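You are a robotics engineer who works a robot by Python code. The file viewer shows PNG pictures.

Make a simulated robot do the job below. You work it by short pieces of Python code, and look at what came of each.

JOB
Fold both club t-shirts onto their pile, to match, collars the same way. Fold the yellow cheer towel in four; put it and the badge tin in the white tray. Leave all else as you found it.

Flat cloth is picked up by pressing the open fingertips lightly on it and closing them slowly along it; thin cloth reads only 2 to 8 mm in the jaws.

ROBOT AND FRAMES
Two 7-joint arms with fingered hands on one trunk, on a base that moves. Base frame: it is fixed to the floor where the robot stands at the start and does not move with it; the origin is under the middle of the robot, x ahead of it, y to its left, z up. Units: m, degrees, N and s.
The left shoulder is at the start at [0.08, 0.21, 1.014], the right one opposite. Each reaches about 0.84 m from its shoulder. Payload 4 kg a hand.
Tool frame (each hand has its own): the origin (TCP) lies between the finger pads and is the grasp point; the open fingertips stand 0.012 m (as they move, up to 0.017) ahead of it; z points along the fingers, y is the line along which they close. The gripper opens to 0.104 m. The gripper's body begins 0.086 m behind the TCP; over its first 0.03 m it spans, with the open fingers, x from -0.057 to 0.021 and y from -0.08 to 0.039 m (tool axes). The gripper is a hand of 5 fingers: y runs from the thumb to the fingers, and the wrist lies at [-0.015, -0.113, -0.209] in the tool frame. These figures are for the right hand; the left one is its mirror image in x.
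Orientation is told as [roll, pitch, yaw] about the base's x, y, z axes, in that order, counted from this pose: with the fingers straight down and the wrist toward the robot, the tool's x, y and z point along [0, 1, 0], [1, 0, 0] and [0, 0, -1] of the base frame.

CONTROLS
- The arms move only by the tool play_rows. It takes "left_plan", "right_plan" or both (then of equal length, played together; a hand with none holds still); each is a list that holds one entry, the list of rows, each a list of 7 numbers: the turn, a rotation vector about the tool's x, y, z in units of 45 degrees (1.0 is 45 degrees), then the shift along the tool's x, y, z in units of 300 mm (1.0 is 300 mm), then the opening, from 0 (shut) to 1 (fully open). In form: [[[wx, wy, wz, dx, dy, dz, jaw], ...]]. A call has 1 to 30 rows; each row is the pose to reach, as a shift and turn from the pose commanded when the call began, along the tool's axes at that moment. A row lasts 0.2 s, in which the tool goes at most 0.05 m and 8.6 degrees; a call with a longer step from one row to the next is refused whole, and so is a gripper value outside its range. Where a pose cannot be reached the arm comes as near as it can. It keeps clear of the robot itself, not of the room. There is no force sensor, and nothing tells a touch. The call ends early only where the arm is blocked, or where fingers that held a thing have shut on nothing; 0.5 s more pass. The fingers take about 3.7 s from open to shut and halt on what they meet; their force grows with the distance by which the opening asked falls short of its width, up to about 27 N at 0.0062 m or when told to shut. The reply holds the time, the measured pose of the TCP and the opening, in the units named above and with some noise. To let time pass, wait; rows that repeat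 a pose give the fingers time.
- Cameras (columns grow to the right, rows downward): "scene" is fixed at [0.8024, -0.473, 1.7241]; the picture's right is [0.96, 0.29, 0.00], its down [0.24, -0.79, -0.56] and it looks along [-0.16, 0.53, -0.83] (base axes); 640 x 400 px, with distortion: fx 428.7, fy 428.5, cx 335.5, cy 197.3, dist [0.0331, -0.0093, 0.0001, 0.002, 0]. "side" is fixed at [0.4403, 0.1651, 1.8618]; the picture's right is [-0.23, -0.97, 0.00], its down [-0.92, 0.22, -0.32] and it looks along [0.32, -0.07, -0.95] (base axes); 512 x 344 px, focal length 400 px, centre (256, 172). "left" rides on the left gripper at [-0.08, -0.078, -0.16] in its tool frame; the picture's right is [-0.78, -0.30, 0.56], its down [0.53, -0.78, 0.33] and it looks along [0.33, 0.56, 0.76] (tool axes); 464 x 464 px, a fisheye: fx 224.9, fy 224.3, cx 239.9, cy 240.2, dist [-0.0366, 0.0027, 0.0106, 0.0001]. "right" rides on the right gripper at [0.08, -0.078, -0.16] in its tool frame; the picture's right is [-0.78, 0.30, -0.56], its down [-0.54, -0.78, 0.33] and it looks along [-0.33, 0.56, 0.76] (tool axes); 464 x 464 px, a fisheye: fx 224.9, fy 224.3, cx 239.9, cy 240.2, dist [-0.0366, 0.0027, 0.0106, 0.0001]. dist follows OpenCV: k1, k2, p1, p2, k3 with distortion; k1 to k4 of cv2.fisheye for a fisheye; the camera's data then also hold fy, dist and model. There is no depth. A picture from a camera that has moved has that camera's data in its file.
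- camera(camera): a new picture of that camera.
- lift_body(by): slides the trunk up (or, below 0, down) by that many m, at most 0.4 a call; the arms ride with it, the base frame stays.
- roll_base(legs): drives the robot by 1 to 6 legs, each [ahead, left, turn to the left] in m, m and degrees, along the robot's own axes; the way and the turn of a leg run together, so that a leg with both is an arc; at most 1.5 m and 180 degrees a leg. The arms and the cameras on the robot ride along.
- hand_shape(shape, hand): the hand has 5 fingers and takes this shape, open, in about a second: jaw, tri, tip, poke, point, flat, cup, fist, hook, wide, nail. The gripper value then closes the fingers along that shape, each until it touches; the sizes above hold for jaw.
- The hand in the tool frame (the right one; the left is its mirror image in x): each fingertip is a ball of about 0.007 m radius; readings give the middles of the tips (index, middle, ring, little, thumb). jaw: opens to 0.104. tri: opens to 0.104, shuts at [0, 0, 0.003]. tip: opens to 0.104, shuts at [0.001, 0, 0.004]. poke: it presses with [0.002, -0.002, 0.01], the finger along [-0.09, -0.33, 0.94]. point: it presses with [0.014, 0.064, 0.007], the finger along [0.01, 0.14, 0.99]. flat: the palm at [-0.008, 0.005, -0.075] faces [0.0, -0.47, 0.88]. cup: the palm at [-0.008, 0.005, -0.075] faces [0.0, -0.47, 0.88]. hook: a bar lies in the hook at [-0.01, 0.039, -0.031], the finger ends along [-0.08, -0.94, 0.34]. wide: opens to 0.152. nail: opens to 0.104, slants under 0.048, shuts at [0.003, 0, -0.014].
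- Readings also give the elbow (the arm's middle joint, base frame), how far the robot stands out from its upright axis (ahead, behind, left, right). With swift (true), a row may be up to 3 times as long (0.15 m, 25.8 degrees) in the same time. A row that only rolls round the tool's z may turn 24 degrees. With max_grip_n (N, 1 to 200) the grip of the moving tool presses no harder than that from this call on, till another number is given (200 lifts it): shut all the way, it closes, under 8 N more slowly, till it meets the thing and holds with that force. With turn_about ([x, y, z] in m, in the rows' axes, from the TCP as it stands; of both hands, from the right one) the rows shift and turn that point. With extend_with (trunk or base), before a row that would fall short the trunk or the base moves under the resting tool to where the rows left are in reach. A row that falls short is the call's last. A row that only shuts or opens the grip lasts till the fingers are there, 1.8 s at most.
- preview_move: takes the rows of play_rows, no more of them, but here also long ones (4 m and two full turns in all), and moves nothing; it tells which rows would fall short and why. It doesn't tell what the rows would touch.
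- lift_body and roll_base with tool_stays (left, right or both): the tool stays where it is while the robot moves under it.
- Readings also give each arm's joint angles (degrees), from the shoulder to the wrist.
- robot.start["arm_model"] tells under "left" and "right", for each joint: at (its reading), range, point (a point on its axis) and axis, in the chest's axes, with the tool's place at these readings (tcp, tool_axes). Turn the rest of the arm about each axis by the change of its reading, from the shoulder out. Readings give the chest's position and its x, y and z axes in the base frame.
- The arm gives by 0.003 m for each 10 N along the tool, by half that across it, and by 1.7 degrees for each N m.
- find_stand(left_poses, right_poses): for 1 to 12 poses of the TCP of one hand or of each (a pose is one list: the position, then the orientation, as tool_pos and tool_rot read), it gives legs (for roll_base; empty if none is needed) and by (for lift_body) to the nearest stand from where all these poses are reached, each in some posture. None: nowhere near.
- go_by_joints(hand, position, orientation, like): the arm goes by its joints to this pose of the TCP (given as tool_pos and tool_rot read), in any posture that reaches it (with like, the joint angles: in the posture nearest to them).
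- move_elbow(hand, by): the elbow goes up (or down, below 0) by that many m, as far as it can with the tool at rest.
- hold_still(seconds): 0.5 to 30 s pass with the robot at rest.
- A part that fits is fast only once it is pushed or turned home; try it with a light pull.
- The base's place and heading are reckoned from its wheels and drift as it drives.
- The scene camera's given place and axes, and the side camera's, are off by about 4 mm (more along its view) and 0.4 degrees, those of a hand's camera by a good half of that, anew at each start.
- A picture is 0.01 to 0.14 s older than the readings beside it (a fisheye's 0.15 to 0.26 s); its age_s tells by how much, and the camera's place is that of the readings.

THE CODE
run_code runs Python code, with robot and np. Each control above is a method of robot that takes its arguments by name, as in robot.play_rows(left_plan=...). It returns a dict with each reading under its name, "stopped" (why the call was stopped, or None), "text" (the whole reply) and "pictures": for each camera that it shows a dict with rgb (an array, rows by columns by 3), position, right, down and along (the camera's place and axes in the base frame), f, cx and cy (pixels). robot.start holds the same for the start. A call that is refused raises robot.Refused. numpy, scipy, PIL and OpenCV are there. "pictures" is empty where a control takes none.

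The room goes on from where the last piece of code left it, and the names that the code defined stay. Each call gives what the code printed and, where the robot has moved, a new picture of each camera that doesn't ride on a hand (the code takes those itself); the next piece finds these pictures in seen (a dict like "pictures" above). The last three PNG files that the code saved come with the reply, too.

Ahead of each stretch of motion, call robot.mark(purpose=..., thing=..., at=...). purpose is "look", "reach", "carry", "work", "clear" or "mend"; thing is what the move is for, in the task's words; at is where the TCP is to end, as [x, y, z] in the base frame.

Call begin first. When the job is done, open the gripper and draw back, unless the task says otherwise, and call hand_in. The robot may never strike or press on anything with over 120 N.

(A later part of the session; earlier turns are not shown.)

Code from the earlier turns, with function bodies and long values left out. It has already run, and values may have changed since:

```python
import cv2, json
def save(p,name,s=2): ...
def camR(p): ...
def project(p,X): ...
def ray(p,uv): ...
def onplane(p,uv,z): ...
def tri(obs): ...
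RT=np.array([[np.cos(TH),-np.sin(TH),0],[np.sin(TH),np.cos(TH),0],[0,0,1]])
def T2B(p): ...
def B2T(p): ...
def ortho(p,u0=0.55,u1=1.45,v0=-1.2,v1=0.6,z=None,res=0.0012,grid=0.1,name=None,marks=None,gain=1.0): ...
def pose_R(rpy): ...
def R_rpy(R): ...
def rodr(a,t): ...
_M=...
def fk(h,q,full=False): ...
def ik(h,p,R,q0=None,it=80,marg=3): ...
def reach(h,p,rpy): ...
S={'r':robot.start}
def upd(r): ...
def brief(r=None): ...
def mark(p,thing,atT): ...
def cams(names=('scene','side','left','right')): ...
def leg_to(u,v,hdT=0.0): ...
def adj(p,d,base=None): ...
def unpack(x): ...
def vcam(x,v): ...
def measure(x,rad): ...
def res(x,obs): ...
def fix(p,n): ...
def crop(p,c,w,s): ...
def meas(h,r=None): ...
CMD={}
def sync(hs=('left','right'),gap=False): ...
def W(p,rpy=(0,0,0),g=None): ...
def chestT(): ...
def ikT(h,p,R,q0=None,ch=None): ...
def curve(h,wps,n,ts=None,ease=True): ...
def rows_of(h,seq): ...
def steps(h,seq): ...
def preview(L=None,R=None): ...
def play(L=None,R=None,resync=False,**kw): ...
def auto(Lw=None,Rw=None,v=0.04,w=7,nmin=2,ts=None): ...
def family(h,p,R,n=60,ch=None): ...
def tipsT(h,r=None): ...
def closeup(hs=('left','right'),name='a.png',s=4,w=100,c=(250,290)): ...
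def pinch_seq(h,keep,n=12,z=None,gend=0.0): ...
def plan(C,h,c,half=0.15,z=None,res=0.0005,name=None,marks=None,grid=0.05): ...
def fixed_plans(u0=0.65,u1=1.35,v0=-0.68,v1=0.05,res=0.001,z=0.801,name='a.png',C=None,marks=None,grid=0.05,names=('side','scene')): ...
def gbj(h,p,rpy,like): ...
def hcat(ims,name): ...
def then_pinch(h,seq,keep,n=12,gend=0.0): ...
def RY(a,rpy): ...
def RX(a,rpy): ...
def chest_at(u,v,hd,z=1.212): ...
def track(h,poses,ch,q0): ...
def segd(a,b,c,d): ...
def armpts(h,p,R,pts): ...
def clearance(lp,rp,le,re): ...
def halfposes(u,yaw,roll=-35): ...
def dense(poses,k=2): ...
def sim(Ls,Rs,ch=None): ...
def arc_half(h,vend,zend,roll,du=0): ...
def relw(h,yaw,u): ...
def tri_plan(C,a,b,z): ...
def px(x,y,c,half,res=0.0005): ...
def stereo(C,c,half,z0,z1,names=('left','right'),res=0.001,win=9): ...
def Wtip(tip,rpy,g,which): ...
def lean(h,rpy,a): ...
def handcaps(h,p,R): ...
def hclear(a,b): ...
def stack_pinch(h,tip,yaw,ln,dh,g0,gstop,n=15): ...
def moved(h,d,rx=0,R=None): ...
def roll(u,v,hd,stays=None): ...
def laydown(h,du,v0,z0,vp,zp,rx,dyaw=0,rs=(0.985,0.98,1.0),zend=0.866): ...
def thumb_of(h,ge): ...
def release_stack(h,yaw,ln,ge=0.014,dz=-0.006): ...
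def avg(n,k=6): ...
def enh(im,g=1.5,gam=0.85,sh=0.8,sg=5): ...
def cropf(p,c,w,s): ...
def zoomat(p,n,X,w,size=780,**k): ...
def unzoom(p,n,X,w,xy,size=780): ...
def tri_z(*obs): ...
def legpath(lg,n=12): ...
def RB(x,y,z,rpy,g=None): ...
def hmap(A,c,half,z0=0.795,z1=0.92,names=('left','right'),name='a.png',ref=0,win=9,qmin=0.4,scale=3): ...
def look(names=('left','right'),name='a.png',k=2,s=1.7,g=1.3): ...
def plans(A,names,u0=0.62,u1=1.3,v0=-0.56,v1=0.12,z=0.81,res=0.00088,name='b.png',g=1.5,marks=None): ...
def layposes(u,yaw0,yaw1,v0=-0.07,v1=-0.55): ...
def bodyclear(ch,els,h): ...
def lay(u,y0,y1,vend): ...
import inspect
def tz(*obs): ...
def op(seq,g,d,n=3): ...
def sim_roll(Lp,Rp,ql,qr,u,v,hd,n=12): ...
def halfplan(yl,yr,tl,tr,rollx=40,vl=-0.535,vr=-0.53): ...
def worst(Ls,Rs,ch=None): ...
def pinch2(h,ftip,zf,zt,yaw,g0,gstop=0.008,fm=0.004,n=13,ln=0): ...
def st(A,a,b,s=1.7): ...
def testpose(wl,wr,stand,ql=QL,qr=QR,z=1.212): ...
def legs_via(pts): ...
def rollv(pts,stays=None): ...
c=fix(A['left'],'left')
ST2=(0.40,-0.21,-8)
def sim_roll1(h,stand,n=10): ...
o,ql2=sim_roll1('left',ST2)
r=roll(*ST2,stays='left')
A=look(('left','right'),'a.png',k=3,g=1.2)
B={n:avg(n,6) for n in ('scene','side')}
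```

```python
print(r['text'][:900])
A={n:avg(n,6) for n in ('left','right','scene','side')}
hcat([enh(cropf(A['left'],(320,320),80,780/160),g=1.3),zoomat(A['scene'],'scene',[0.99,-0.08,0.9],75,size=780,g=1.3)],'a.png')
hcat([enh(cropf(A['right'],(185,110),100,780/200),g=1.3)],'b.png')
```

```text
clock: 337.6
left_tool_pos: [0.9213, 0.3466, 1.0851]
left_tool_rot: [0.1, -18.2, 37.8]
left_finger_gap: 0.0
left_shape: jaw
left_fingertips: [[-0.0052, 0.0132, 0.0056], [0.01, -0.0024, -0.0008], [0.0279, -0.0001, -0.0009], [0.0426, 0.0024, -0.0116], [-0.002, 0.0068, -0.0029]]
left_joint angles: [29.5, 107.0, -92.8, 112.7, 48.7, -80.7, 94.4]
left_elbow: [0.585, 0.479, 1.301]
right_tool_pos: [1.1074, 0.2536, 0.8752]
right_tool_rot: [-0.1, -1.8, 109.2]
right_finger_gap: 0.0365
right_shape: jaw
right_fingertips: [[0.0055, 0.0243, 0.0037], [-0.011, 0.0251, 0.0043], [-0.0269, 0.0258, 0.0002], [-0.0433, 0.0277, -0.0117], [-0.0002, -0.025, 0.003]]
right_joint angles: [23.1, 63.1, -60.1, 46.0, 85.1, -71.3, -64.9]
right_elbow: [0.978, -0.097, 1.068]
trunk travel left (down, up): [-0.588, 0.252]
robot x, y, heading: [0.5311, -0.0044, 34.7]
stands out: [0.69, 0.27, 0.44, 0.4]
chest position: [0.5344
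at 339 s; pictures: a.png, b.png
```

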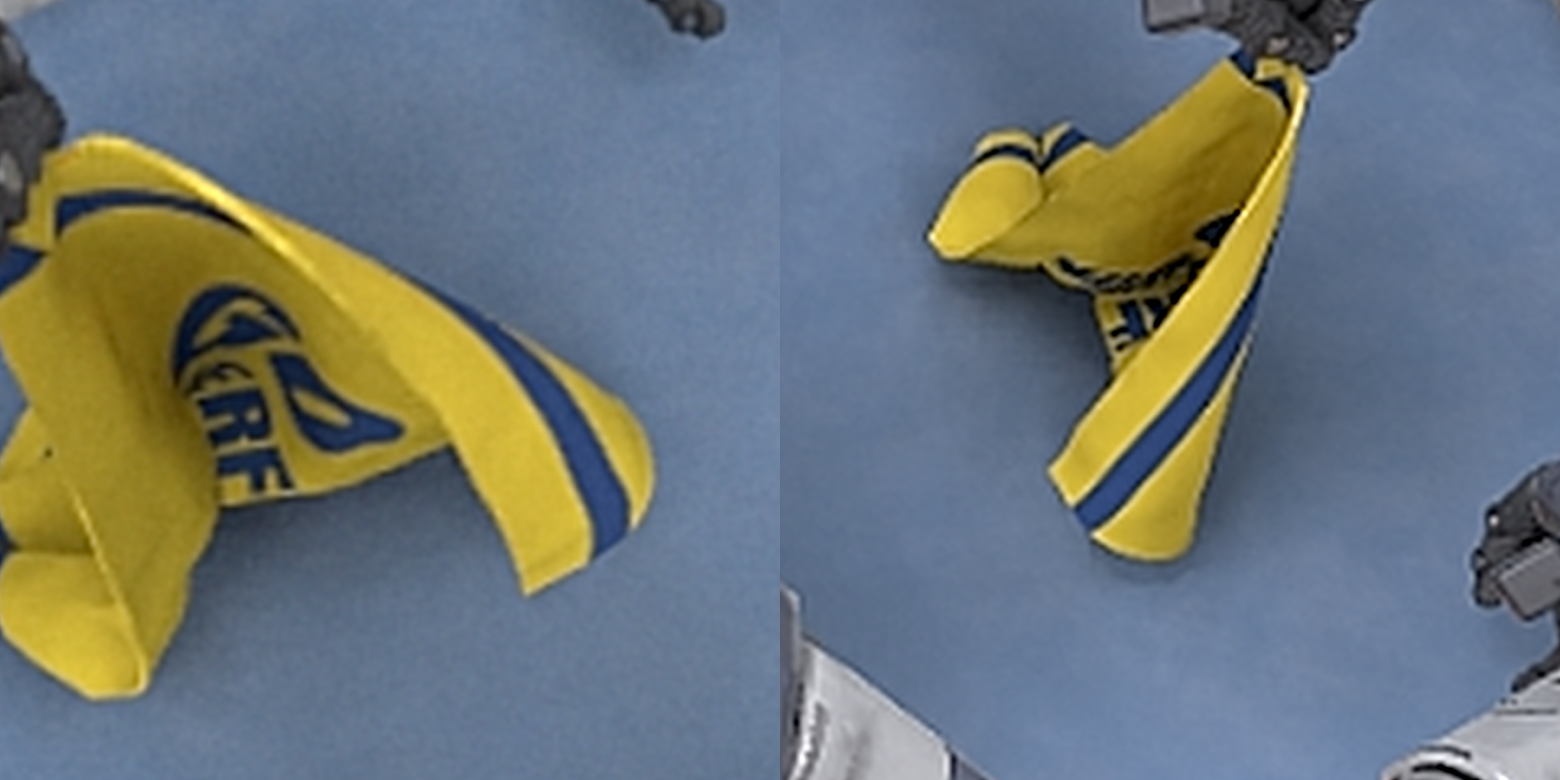

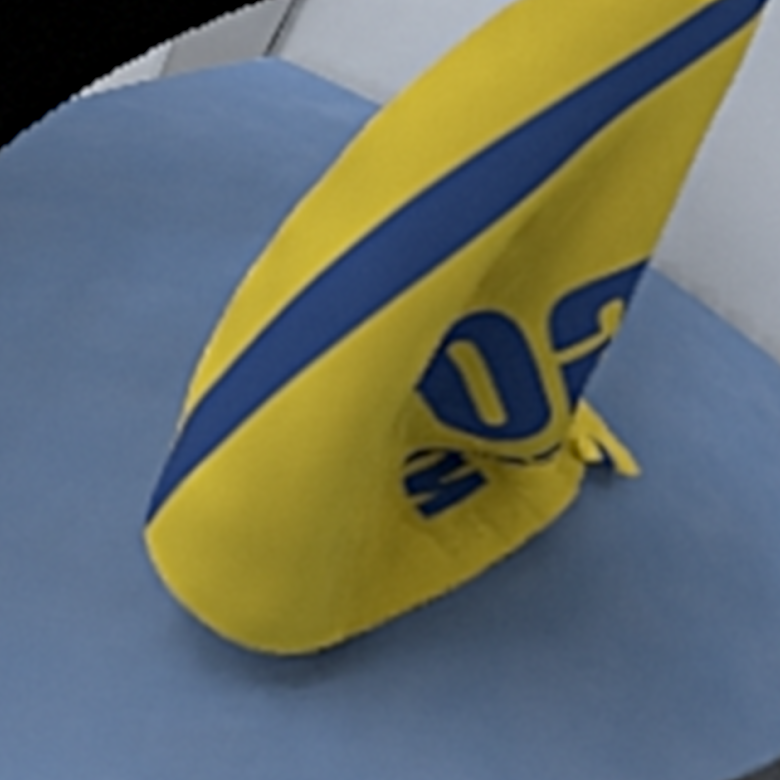

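```python
print(r['text'][900:])
def shifted(p,d):
    q=dict(p);q['position']=np.asarray(p['position'])+RT@np.array(d);return q
cl=fix(A['left'],'left');cs=fix(A['scene'],'scene')
def Lpx(xy):return (320-80+xy[0]*160/780,320-80+xy[1]*160/780)
def Spx(xy):return unzoom(A['scene'],'scene',[0.99,-0.08,0.9],75,xy)
for d in ([0,0,0],[-0.004,0.018,0]):
    for nm,a,b in [('corner',(527,595),(268,472)),('stripe out',(591,563),(297,508)),('stripe in',(629,533),(313,538))]:
        X,e=tri([(cl,Lpx(a)),(shifted(cs,d),Spx(b))]);print(d,nm,B2T(X).round(3),np.round(e,1))
```

```text
, -0.0033, 1.2128]
chest axes: [[0.8229, 0.5682, -0.0032], [-0.5682, 0.8229, 0.0], [0.0026, 0.0018, 1.0]]
cut short: leg 1
[0, 0, 0] corner [ 0.95  -0.059  0.818] [3.3 2.2]
[0, 0, 0] stripe out [ 0.958 -0.083  0.817] [3.8 2.6]
[0, 0, 0] stripe in [ 0.967 -0.096  0.807] [3.1 2.1]
[-0.004, 0.018, 0] corner [ 0.941 -0.061  0.841] [0.2 0.1]
[-0.004, 0.018, 0] stripe out [ 0.949 -0.084  0.841] [0.5 0.3]
[-0.004, 0.018, 0] stripe in [ 0.957 -0.096  0.831] [0.1 0. ]
at 339 s; pictures: none, as the robot has not moved
```

```python
Lw=[W([1.04,-0.02,1.055],(0,-20,10)),W([1.11,0.003,0.995],(0,-23,2)),W([1.158,0.022,0.925],(0,-25,-5))]
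Rw=[W([1.05,-0.22,0.90],(0,-2,66)),W([0.97,-0.215,0.915],(0,-2,45)),W([0.925,-0.165,0.915],(0,-2,22))]
Ls,Rs=auto(Lw,Rw,v=0.028,w=7,ts=[0.3,0.66,1])
print(len(Ls),min(hclear(a,b) for a,b in zip(Ls,Rs)),min(w[1] for w in worst(Ls,Rs)));sim(Ls,Rs);t=preview(Ls,Rs);print(t[:30])
if t.startswith('every'):
    mark('work','yellow cheer towel',Ls[-1][0])
    r=play(Ls,Rs);brief()
    A=look(('left','right'),'a.png',k=3,g=1.2)
    B={n:avg(n,4) for n in ('scene','side')}
    hcat([zoomat(B['scene'],'scene',[1.02,-0.03,0.85],75,size=780,g=1.3),zoomat(B['side'],'side',[1.02,-0.02,0.83],70,size=780,g=1.3)],'b.png')
```

```text
13 0.09149042336298235 0.096
left err 0.0000 margin 18 lowest elbow [0.74 0.22 1.17] end q [  27.   81. -109.   70.   20.  -25.   80.] elb [0.74 0.22 1.17]
right err 0.0001 margin 24 lowest elbow [ 0.77 -0.48  0.97] end q [ 34.  36. -78. 116.  10. -91.  45.] elb [ 0.77 -0.48  0.97]
clear 0.096
every row is in reach
left fin
left T [1.1579 0.0221 0.9251] rpyT [  0.1 -24.9  -5.1] gap 0.0 q [27.9, 81.3, -109.1, 70.2, 19.5, -25.6, 79.6] elb [0.74 0.22 1.18]
right T [ 0.9246 -0.1645  0.9156] rpyT [ 0.2 -2.2 22. ] gap 0.0365 q [33.3, 34.8, -77.4, 116.3, 9.0, -91.7, 44.7] elb [ 0.76 -0.48  0.96]
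base T [ 0.489 -0.208] 12.2 chest z 1.2135 clock 341.9 stopped None
at 342 s; pictures: scene, side, a.png, b.png
```

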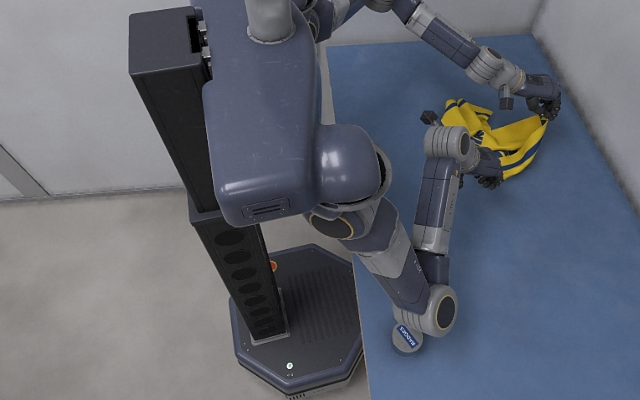

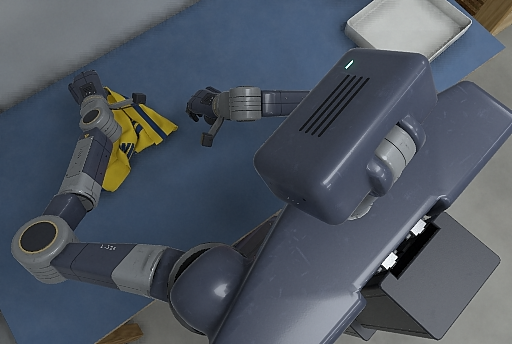

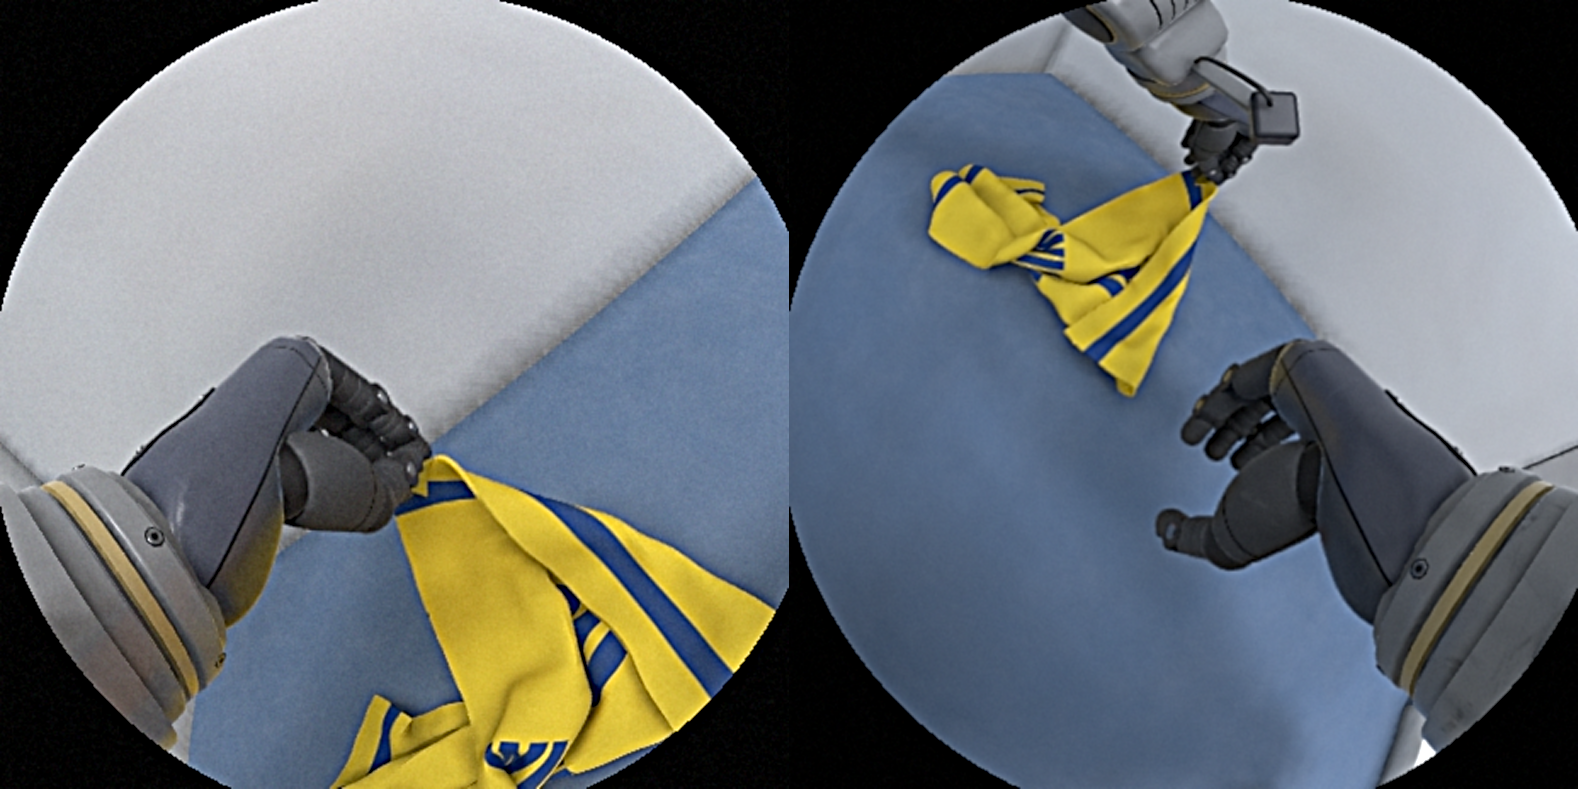

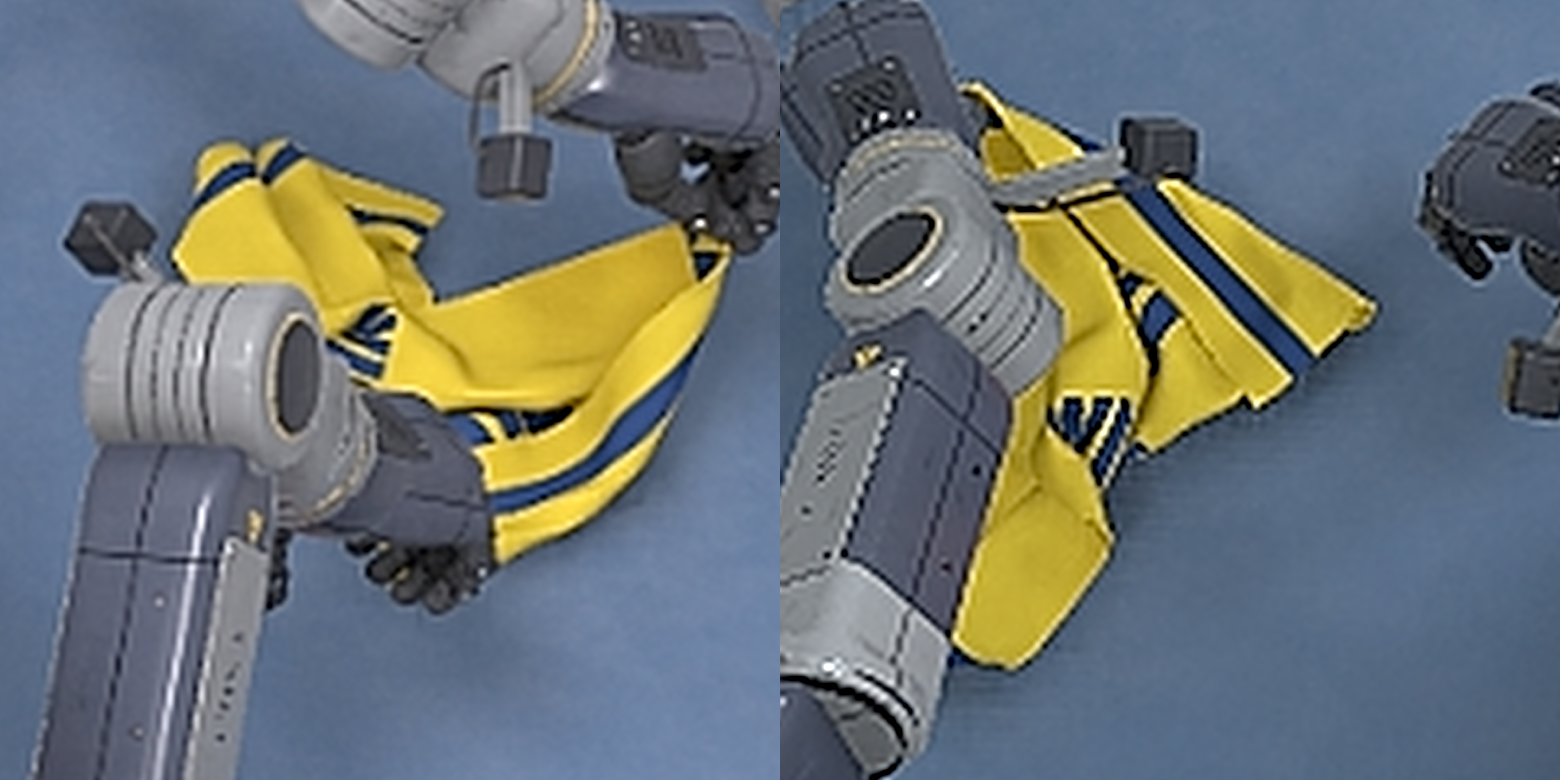

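```python
A={n:avg(n,8) for n in ('left','right','side')}
X=[0.985,-0.035,0.81]
hcat([zoomat(A['right'],'right',X,42,size=800,g=1.5),zoomat(A['side'],'side',[0.99,-0.05,0.81],28,size=800,g=1.3)],'a.png')
plans(A,('left','right'),0.90,1.14,-0.15,0.09,z=0.808,res=0.0003,name='b.png',g=1.3)
```

```text
at 342 s; pictures: a.png, b.png
```

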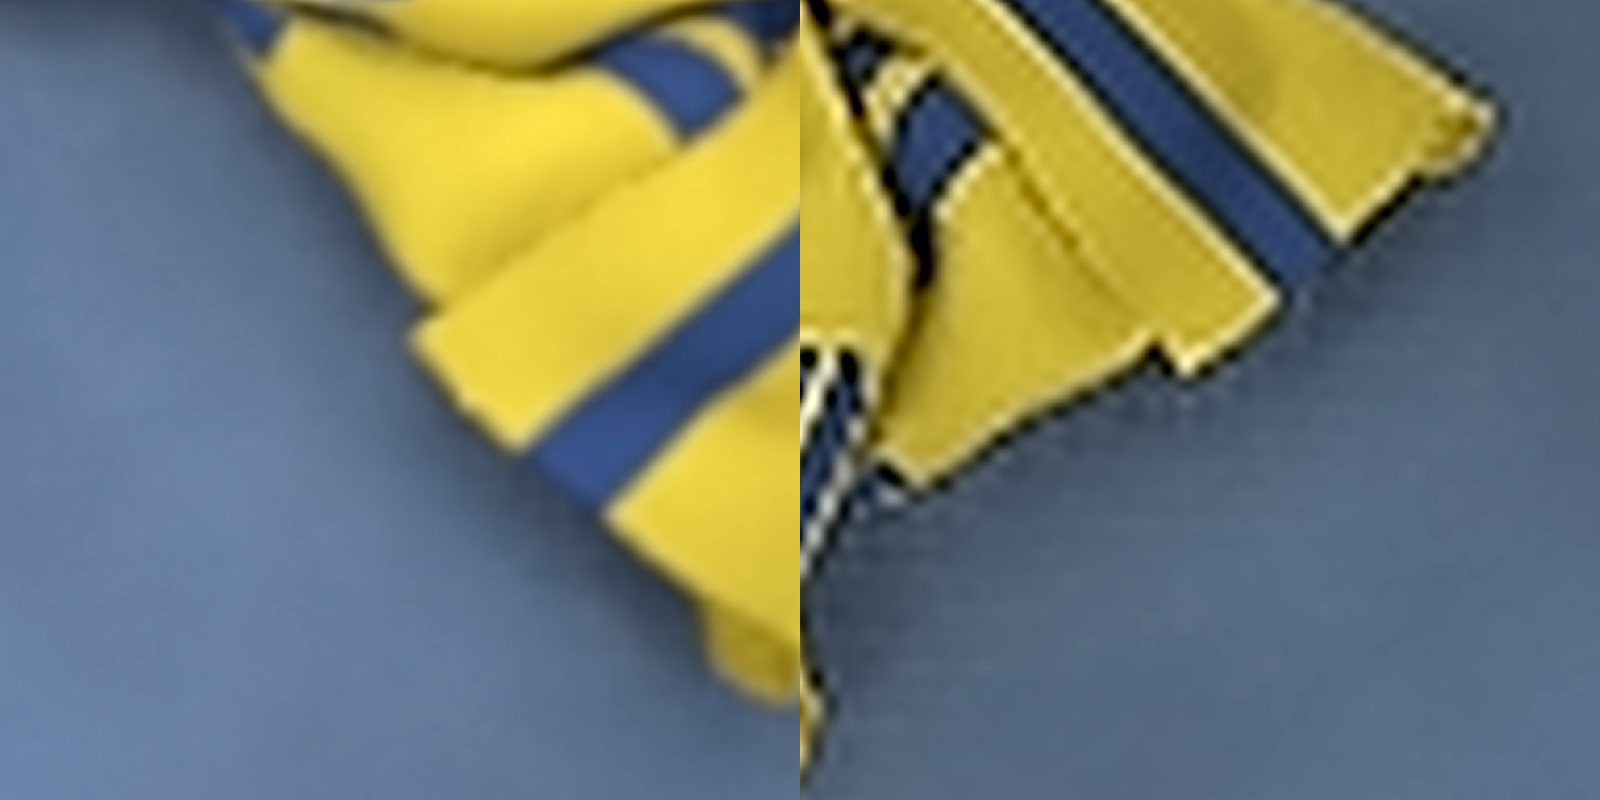

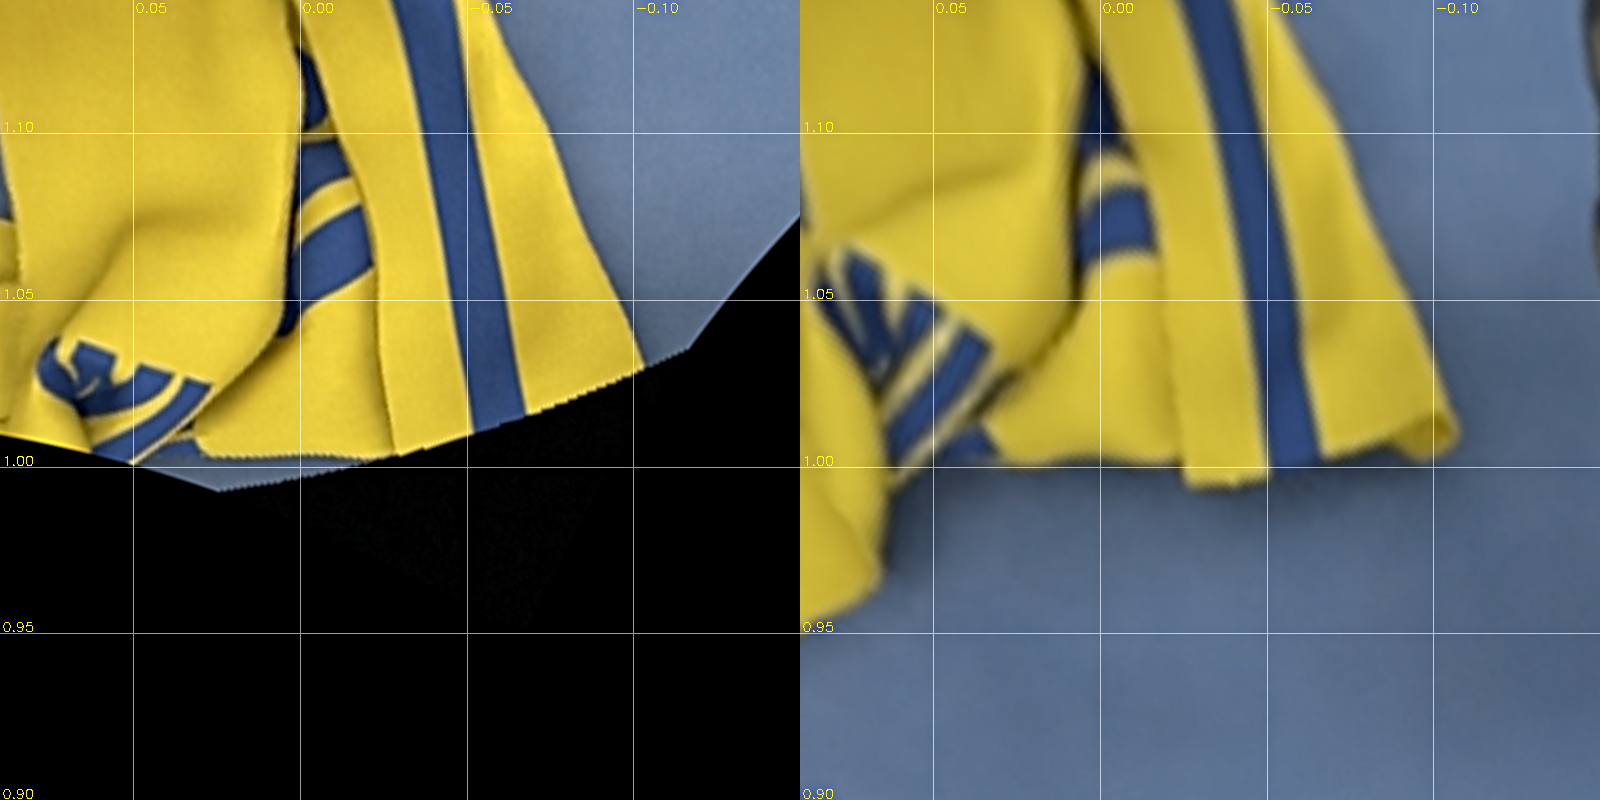

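```python
Lw=[W([1.135,0.02,0.925],(0,-18,-35)),W([1.108,0.015,0.922],(0,-12,-58))]
wr=Wtip([0.975,-0.045,0.85],(0,-12,-8),0.03,'thumb')
Rw=[W([0.945,-0.125,0.895],(0,-6,10),0.033),wr]
Ls,Rs=auto(Lw,Rw,v=0.028,w=7,ts=[0.5,1])
print(len(Ls),[round(hclear(a,b),3) for a,b in zip(Ls,Rs)],min(w[1] for w in worst(Ls,Rs)));sim(Ls,Rs);t=preview(Ls,Rs);print(t[:30])
```

```text
11 [np.float64(0.096), np.float64(0.101), np.float64(0.108), np.float64(0.115), np.float64(0.123), np.float64(0.114), np.float64(0.098), np.float64(0.083), np.float64(0.069), np.float64(0.06), np.float64(0.055)] 0.057
left err 0.0003 margin 3 lowest elbow [0.74 0.22 1.18] end q [  16.   96. -144.   42.   17.   49.   86.] elb [0.78 0.16 1.26]
right err 0.0001 margin 21 lowest elbow [ 0.77 -0.46  0.96] end q [ -9.  45. -65.  73.  -9. -93.  86.] elb [ 0.81 -0.34  1.  ]
clear 0.057
every row is in reach
left fin
at 342 s; pictures: scene, side
```

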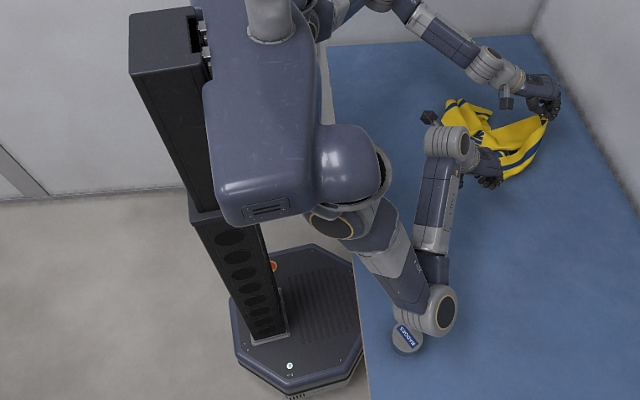

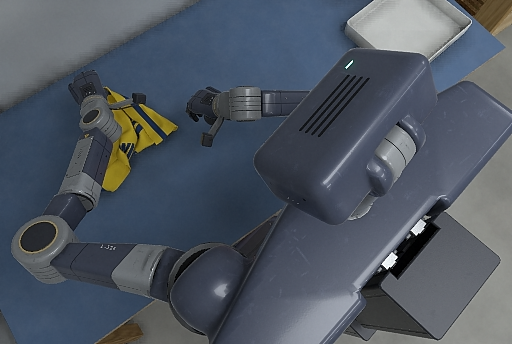

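```python
for Lw in ([W([1.13,0.02,0.925],(0,-6,-12)),W([1.108,0.015,0.922],(0,2,-48))],[W([1.13,0.02,0.925],(8,-6,-12)),W([1.108,0.015,0.922],(12,0,-45))],[W([1.13,0.02,0.925],(-8,-8,-10)),W([1.108,0.015,0.922],(-15,-3,-35))]):
    Ls,Rs=auto(Lw,Rw,v=0.028,w=7,ts=[0.5,1])
    print(len(Ls),min(hclear(a,b) for a,b in zip(Ls,Rs)),min(w[1] for w in worst(Ls,Rs)));sim(Ls,None)
    w2=Wtip([0.94,-0.036,0.806],(0,-3,-12),0.03,'thumb');w1=Wtip([0.997,-0.036,0.806],(0,-14,-8),0.03,'thumb');print(hclear(Ls[-1],w1),hclear(Ls[-1],w2))
```

```text
14 0.08566983646767487 0.077
left err 0.0003 margin 10 lowest elbow [0.74 0.22 1.18] end q [  20.   86. -103.   46.  121.  -51.  -46.] elb [0.77 0.19 1.2 ]
0.07230630025649848 0.10714284852525134
13 0.047408427124163356 0.038
left err 0.0002 margin 17 lowest elbow [0.75 0.22 1.19] end q [  24.   91. -111.   62.  108.  -34.  -30.] elb [0.76 0.21 1.23]
0.06267762990032587 0.0678046502062848
10 0.08508802066757129 0.077
left err 0.0003 margin 8 lowest elbow [0.76 0.2  1.17] end q [ 23.  81. -96.  42. 125. -53. -38.] elb [0.76 0.2  1.17]
0.07094842822332176 0.1104560876925666
at 342 s; pictures: none, as the robot has not moved
```

```python
Lw=[W([1.13,0.02,0.925],(-4,-4,-10)),W([1.108,0.015,0.922],(-4,2,-38))]
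Ls,Rs=auto(Lw,Rw,v=0.028,w=7,ts=[0.5,1])
print(len(Ls),min(hclear(a,b) for a,b in zip(Ls,Rs)),min(w[1] for w in worst(Ls,Rs)),hclear(Ls[-1],w1));sim(Ls,None);t=preview(Ls,Rs);print(t[:30])
if t.startswith('every'):
    mark('reach','yellow cheer towel',[0.995,-0.035,0.81])
    r=play(Ls,Rs);brief()
    A=look(('left','right'),'a.png',k=5,g=1.2)
    plans(A,('left','right'),0.92,1.10,-0.13,0.05,z=0.808,res=0.00022,name='b.png',g=1.4)
```

```text
11 0.08544039074196413 0.077 0.07192578760953203
left err 0.0002 margin 11 lowest elbow [0.75 0.22 1.19] end q [  21.   87. -105.   48.  120.  -48.  -33.] elb [0.76 0.19 1.2 ]
every row is in reach
left fin
left T [1.1081 0.0152 0.9217] rpyT [ -4.2   1.9 -38. ] gap 0.0 q [21.9, 86.1, -101.7, 48.8, 116.6, -48.9, -32.1] elb [0.76 0.2  1.2 ]
right T [ 0.9963 -0.0477  0.8577] rpyT [ -0.2 -11.9  -7.8] gap 0.0308 q [-9.1, 45.7, -65.1, 74.0, -8.5, -93.8, 85.9] elb [ 0.81 -0.34  1.  ]
base T [ 0.489 -0.208] 12.2 chest z 1.2122 clock 345.0 stopped None
at 345 s; pictures: scene, side, a.png, b.png
```

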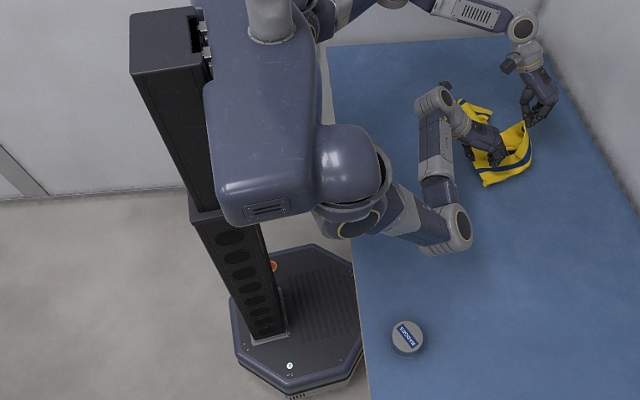

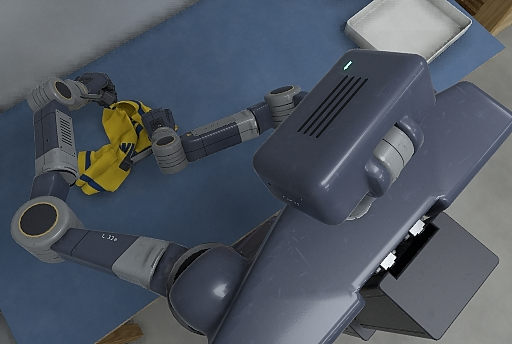

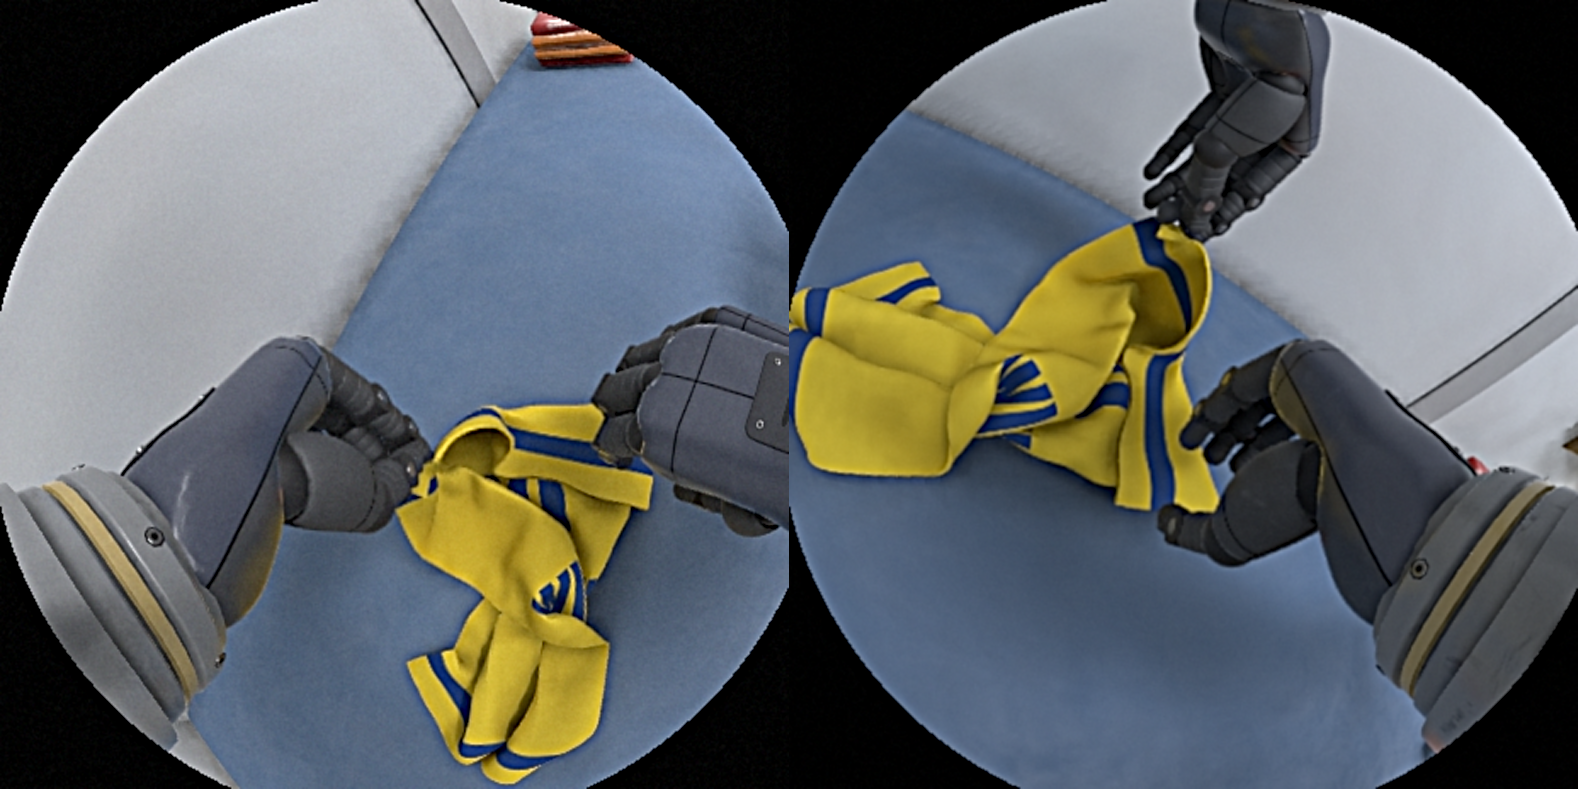

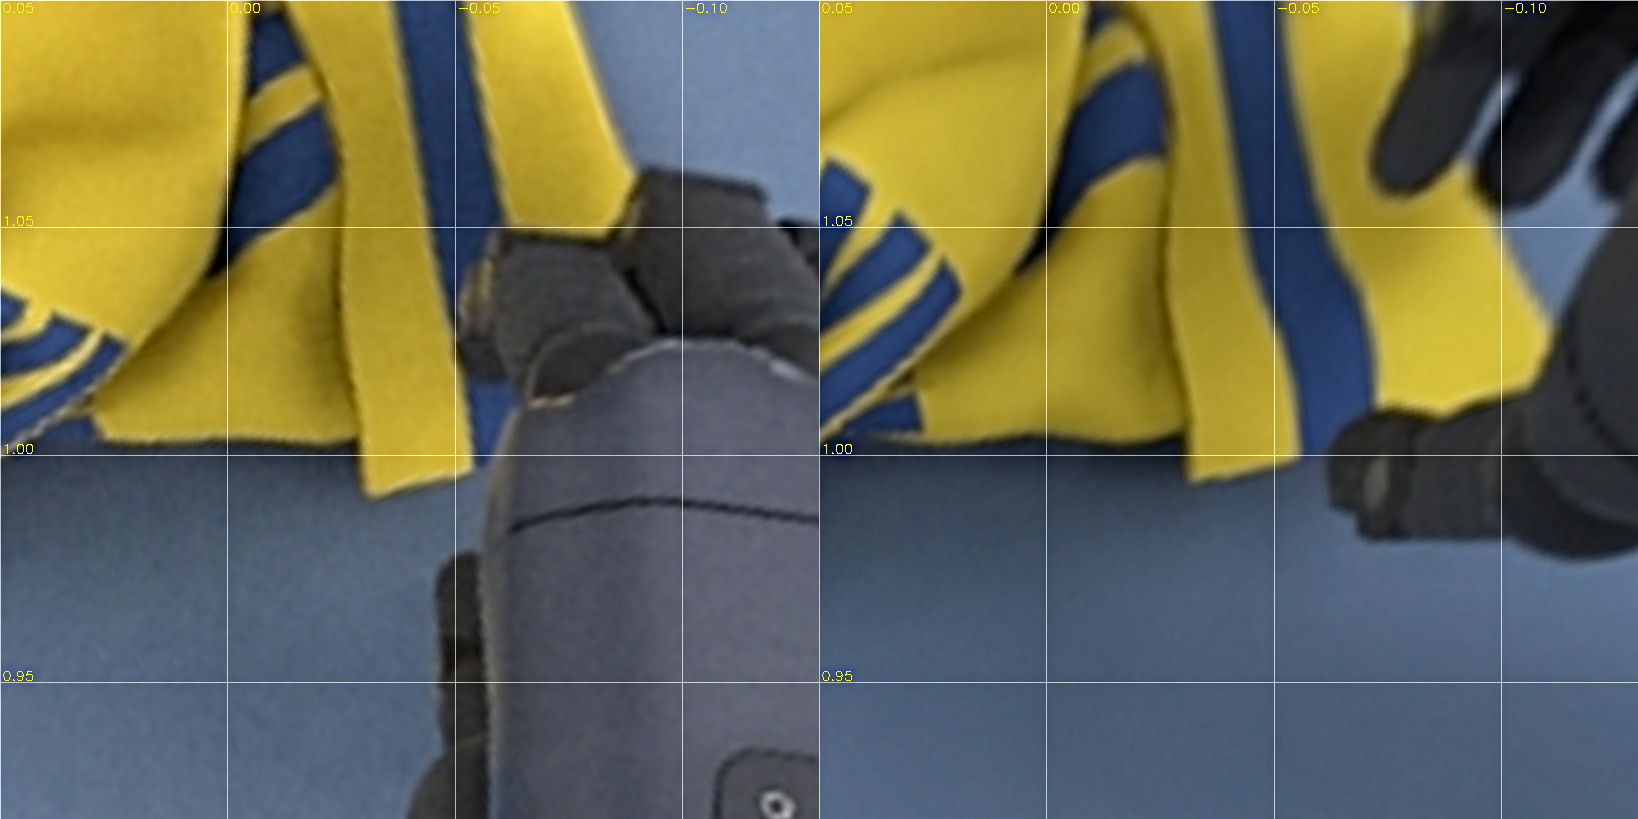

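```python
print(tri_plan(A,(0.9905,-0.0305),(0.994,-0.0318),0.808))
g=0.03
Rw=[Wtip([0.9955,-0.0365,0.825],(0,-16,-8),g,'thumb'),Wtip([0.9960,-0.0362,0.8064],(0,-16,-8),g,'thumb')]
_,R1=auto(None,Rw,v=0.014,w=5)
old=CMD['right'];CMD['right']=R1[-1]
_,R2=auto(None,[Wtip([0.941,-0.044,0.8064],(0,-14,-10),g,'thumb')],v=0.013)
CMD['right']=old
mark('work','yellow cheer towel',R2[-1][0])
r=play(None,R1+R2);brief();print(tipsT('right').round(4))
A=look(('left','right'),'a.png',k=4,g=1.2)
plans(A,('left','right'),0.90,1.08,-0.13,0.05,z=0.806,res=0.00022,name='b.png',g=1.4)
```

```text
(array([ 0.991 , -0.0296,  0.8137]), array([0.2, 0.3]))
left T [1.1079 0.0152 0.9218] rpyT [ -4.2   1.8 -38. ] gap 0.0 q [21.9, 86.0, -101.7, 48.7, 116.7, -48.8, -32.2] elb [0.76 0.2  1.2 ]
right T [ 0.9624 -0.0464  0.8174] rpyT [  0.2 -14.3 -10. ] gap 0.0313 q [-12.5, 40.5, -67.9, 71.7, -14.3, -94.4, 94.5] elb [ 0.79 -0.34  0.98]
base T [ 0.489 -0.208] 12.2 chest z 1.2126 clock 347.6 stopped None
[[ 0.9855 -0.044   0.819 ]
 [ 0.982  -0.0613  0.8183]
 [ 0.9797 -0.0762  0.8226]
 [ 0.9763 -0.0916  0.8348]
 [ 0.9415 -0.043   0.8089]]
at 348 s; pictures: scene, side, a.png, b.png
```

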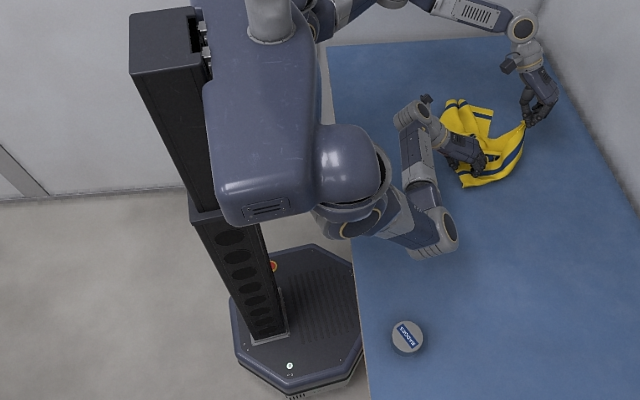

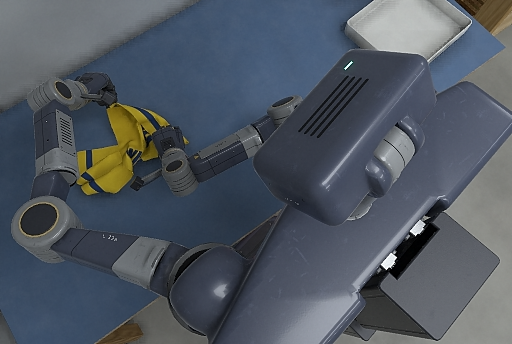

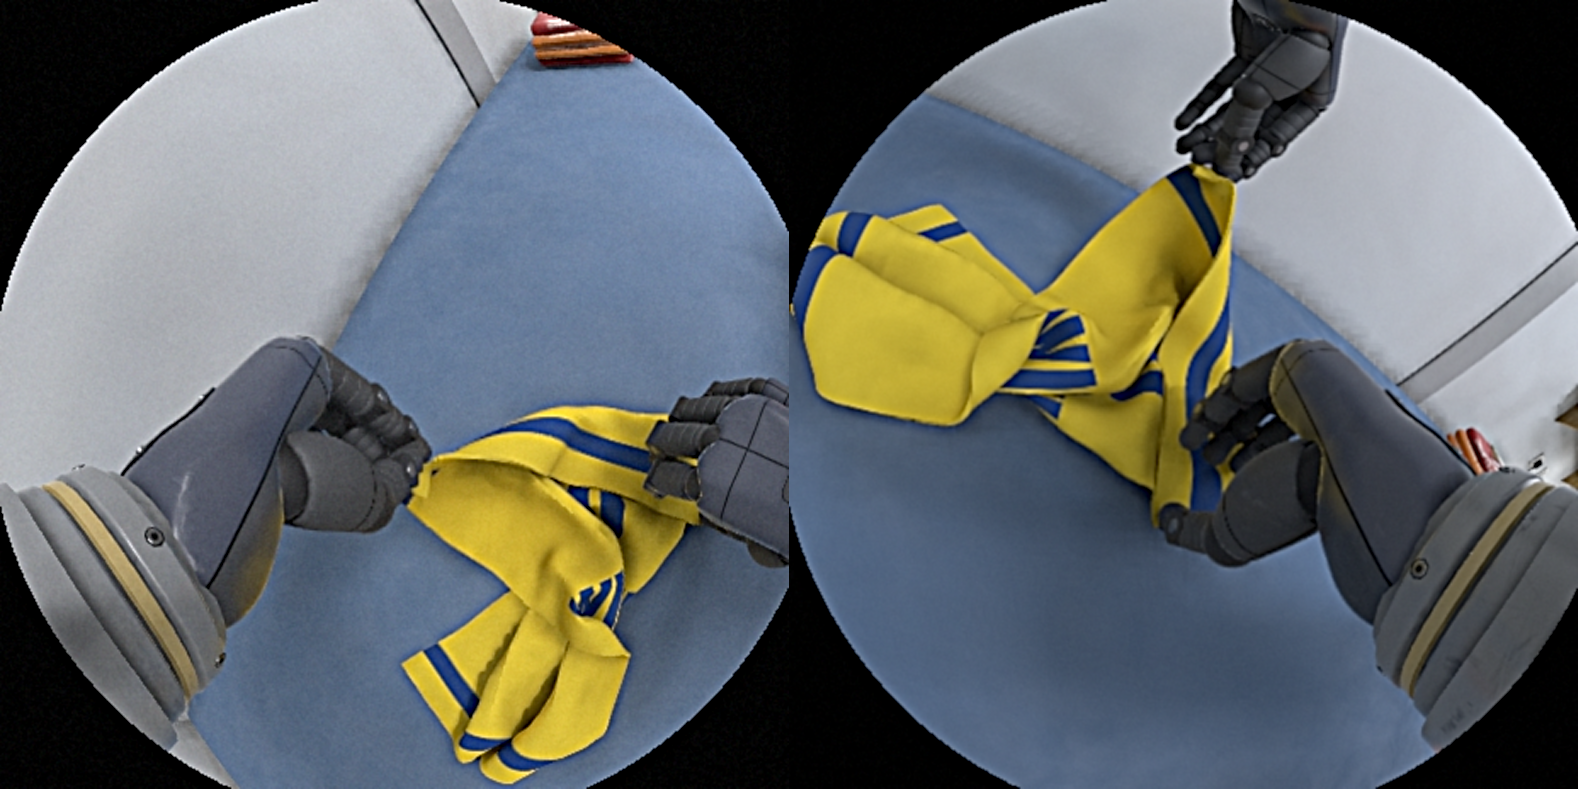

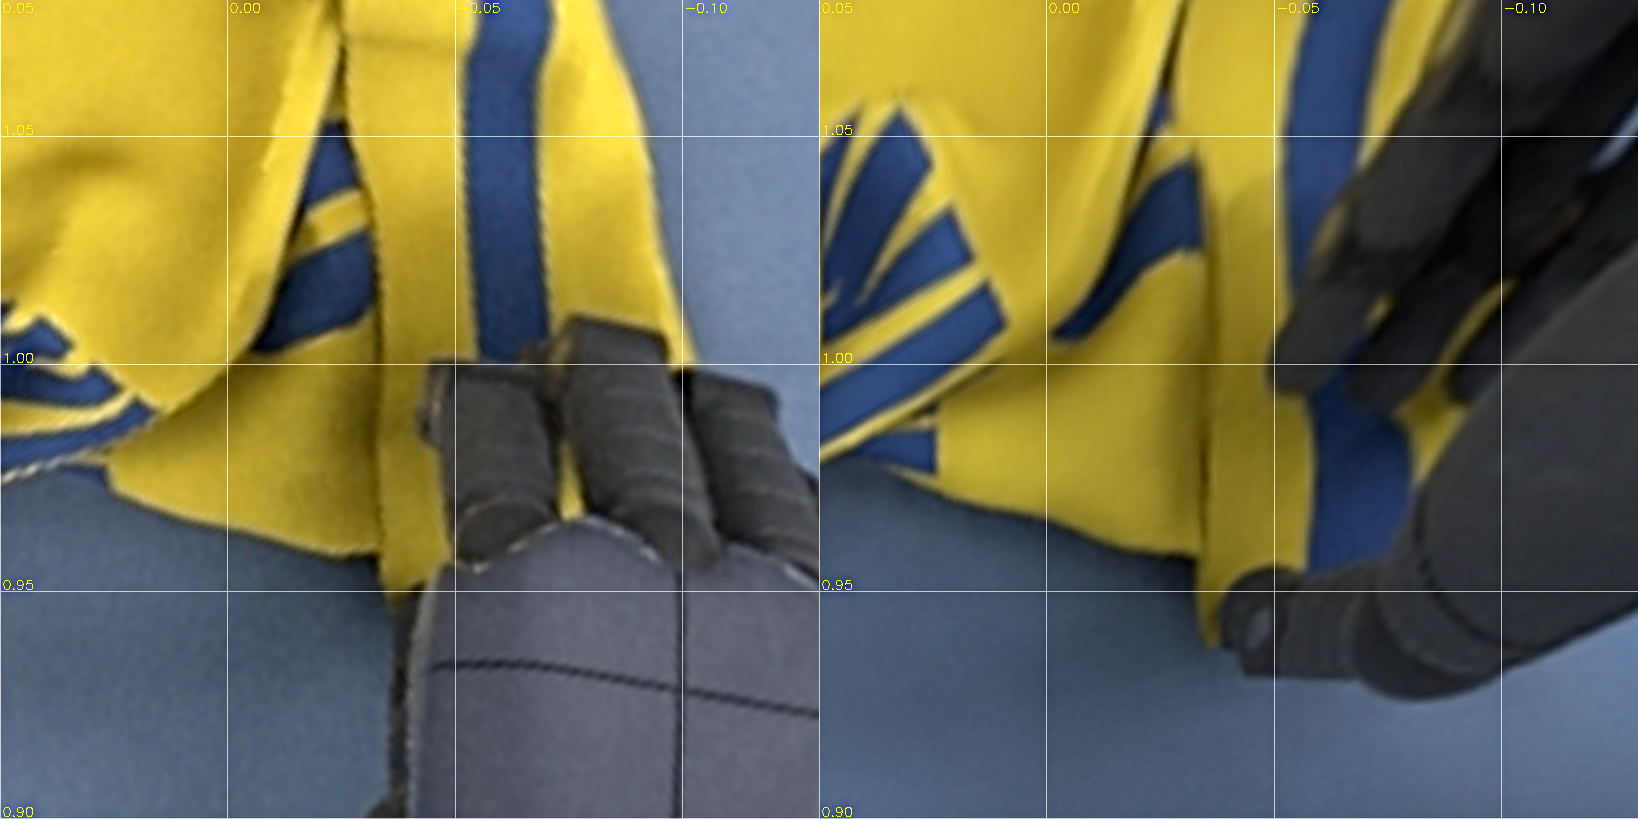

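```python
Ls,Rs=auto([moved('left',[-0.042,0.0,0.0])],[Wtip([0.888,-0.062,0.8068],(0,-12,-4),g,'thumb')],v=0.02)
print(len(Ls),min(hclear(a,b) for a,b in zip(Ls,Rs)),min(w[1] for w in worst(Ls,Rs)));sim(Ls,Rs);t=preview(Ls,Rs);print(t[:30])
if t.startswith('every'):
    mark('work','yellow cheer towel',Rs[-1][0])
    r=play(Ls,Rs);brief();print(tipsT('right').round(4))
    A=look(('left','right'),'a.png',k=4,g=1.2)
    plans(A,('left','right'),0.85,1.03,-0.15,0.03,z=0.806,res=0.00022,name='b.png',g=1.4)
```

```text
4 0.12300035150737154 0.114
left err 0.0000 margin 36 lowest elbow [0.76 0.2  1.2 ] end q [  29.   88. -105.   63.  114.  -44.  -25.] elb [0.74 0.23 1.21]
right err 0.0000 margin 19 lowest elbow [ 0.77 -0.37  0.96] end q [ -5.  33. -74.  84. -17. -96.  90.] elb [ 0.77 -0.37  0.96]
clear 0.114
every row is in reach
left fin
left T [1.066  0.0151 0.9217] rpyT [ -4.1   1.8 -38. ] gap 0.0 q [29.6, 88.4, -105.1, 63.5, 113.7, -43.9, -24.9] elb [0.73 0.23 1.21]
right T [ 0.9102 -0.0616  0.8166] rpyT [  0.4 -12.   -4.2] gap 0.0324 q [-5.9, 33.7, -73.9, 84.4, -16.9, -96.6, 90.8] elb [ 0.77 -0.37  0.96]
base T [ 0.489 -0.208] 12.2 chest z 1.2126 clock 348.9 stopped None
[[ 0.9329 -0.0568  0.8173]
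 [ 0.9313 -0.0743  0.8166]
 [ 0.9306 -0.0894  0.8208]
 [ 0.9294 -0.1051  0.833 ]
 [ 0.8881 -0.0597  0.8085]]
at 349 s; pictures: scene, side, a.png, b.png
```

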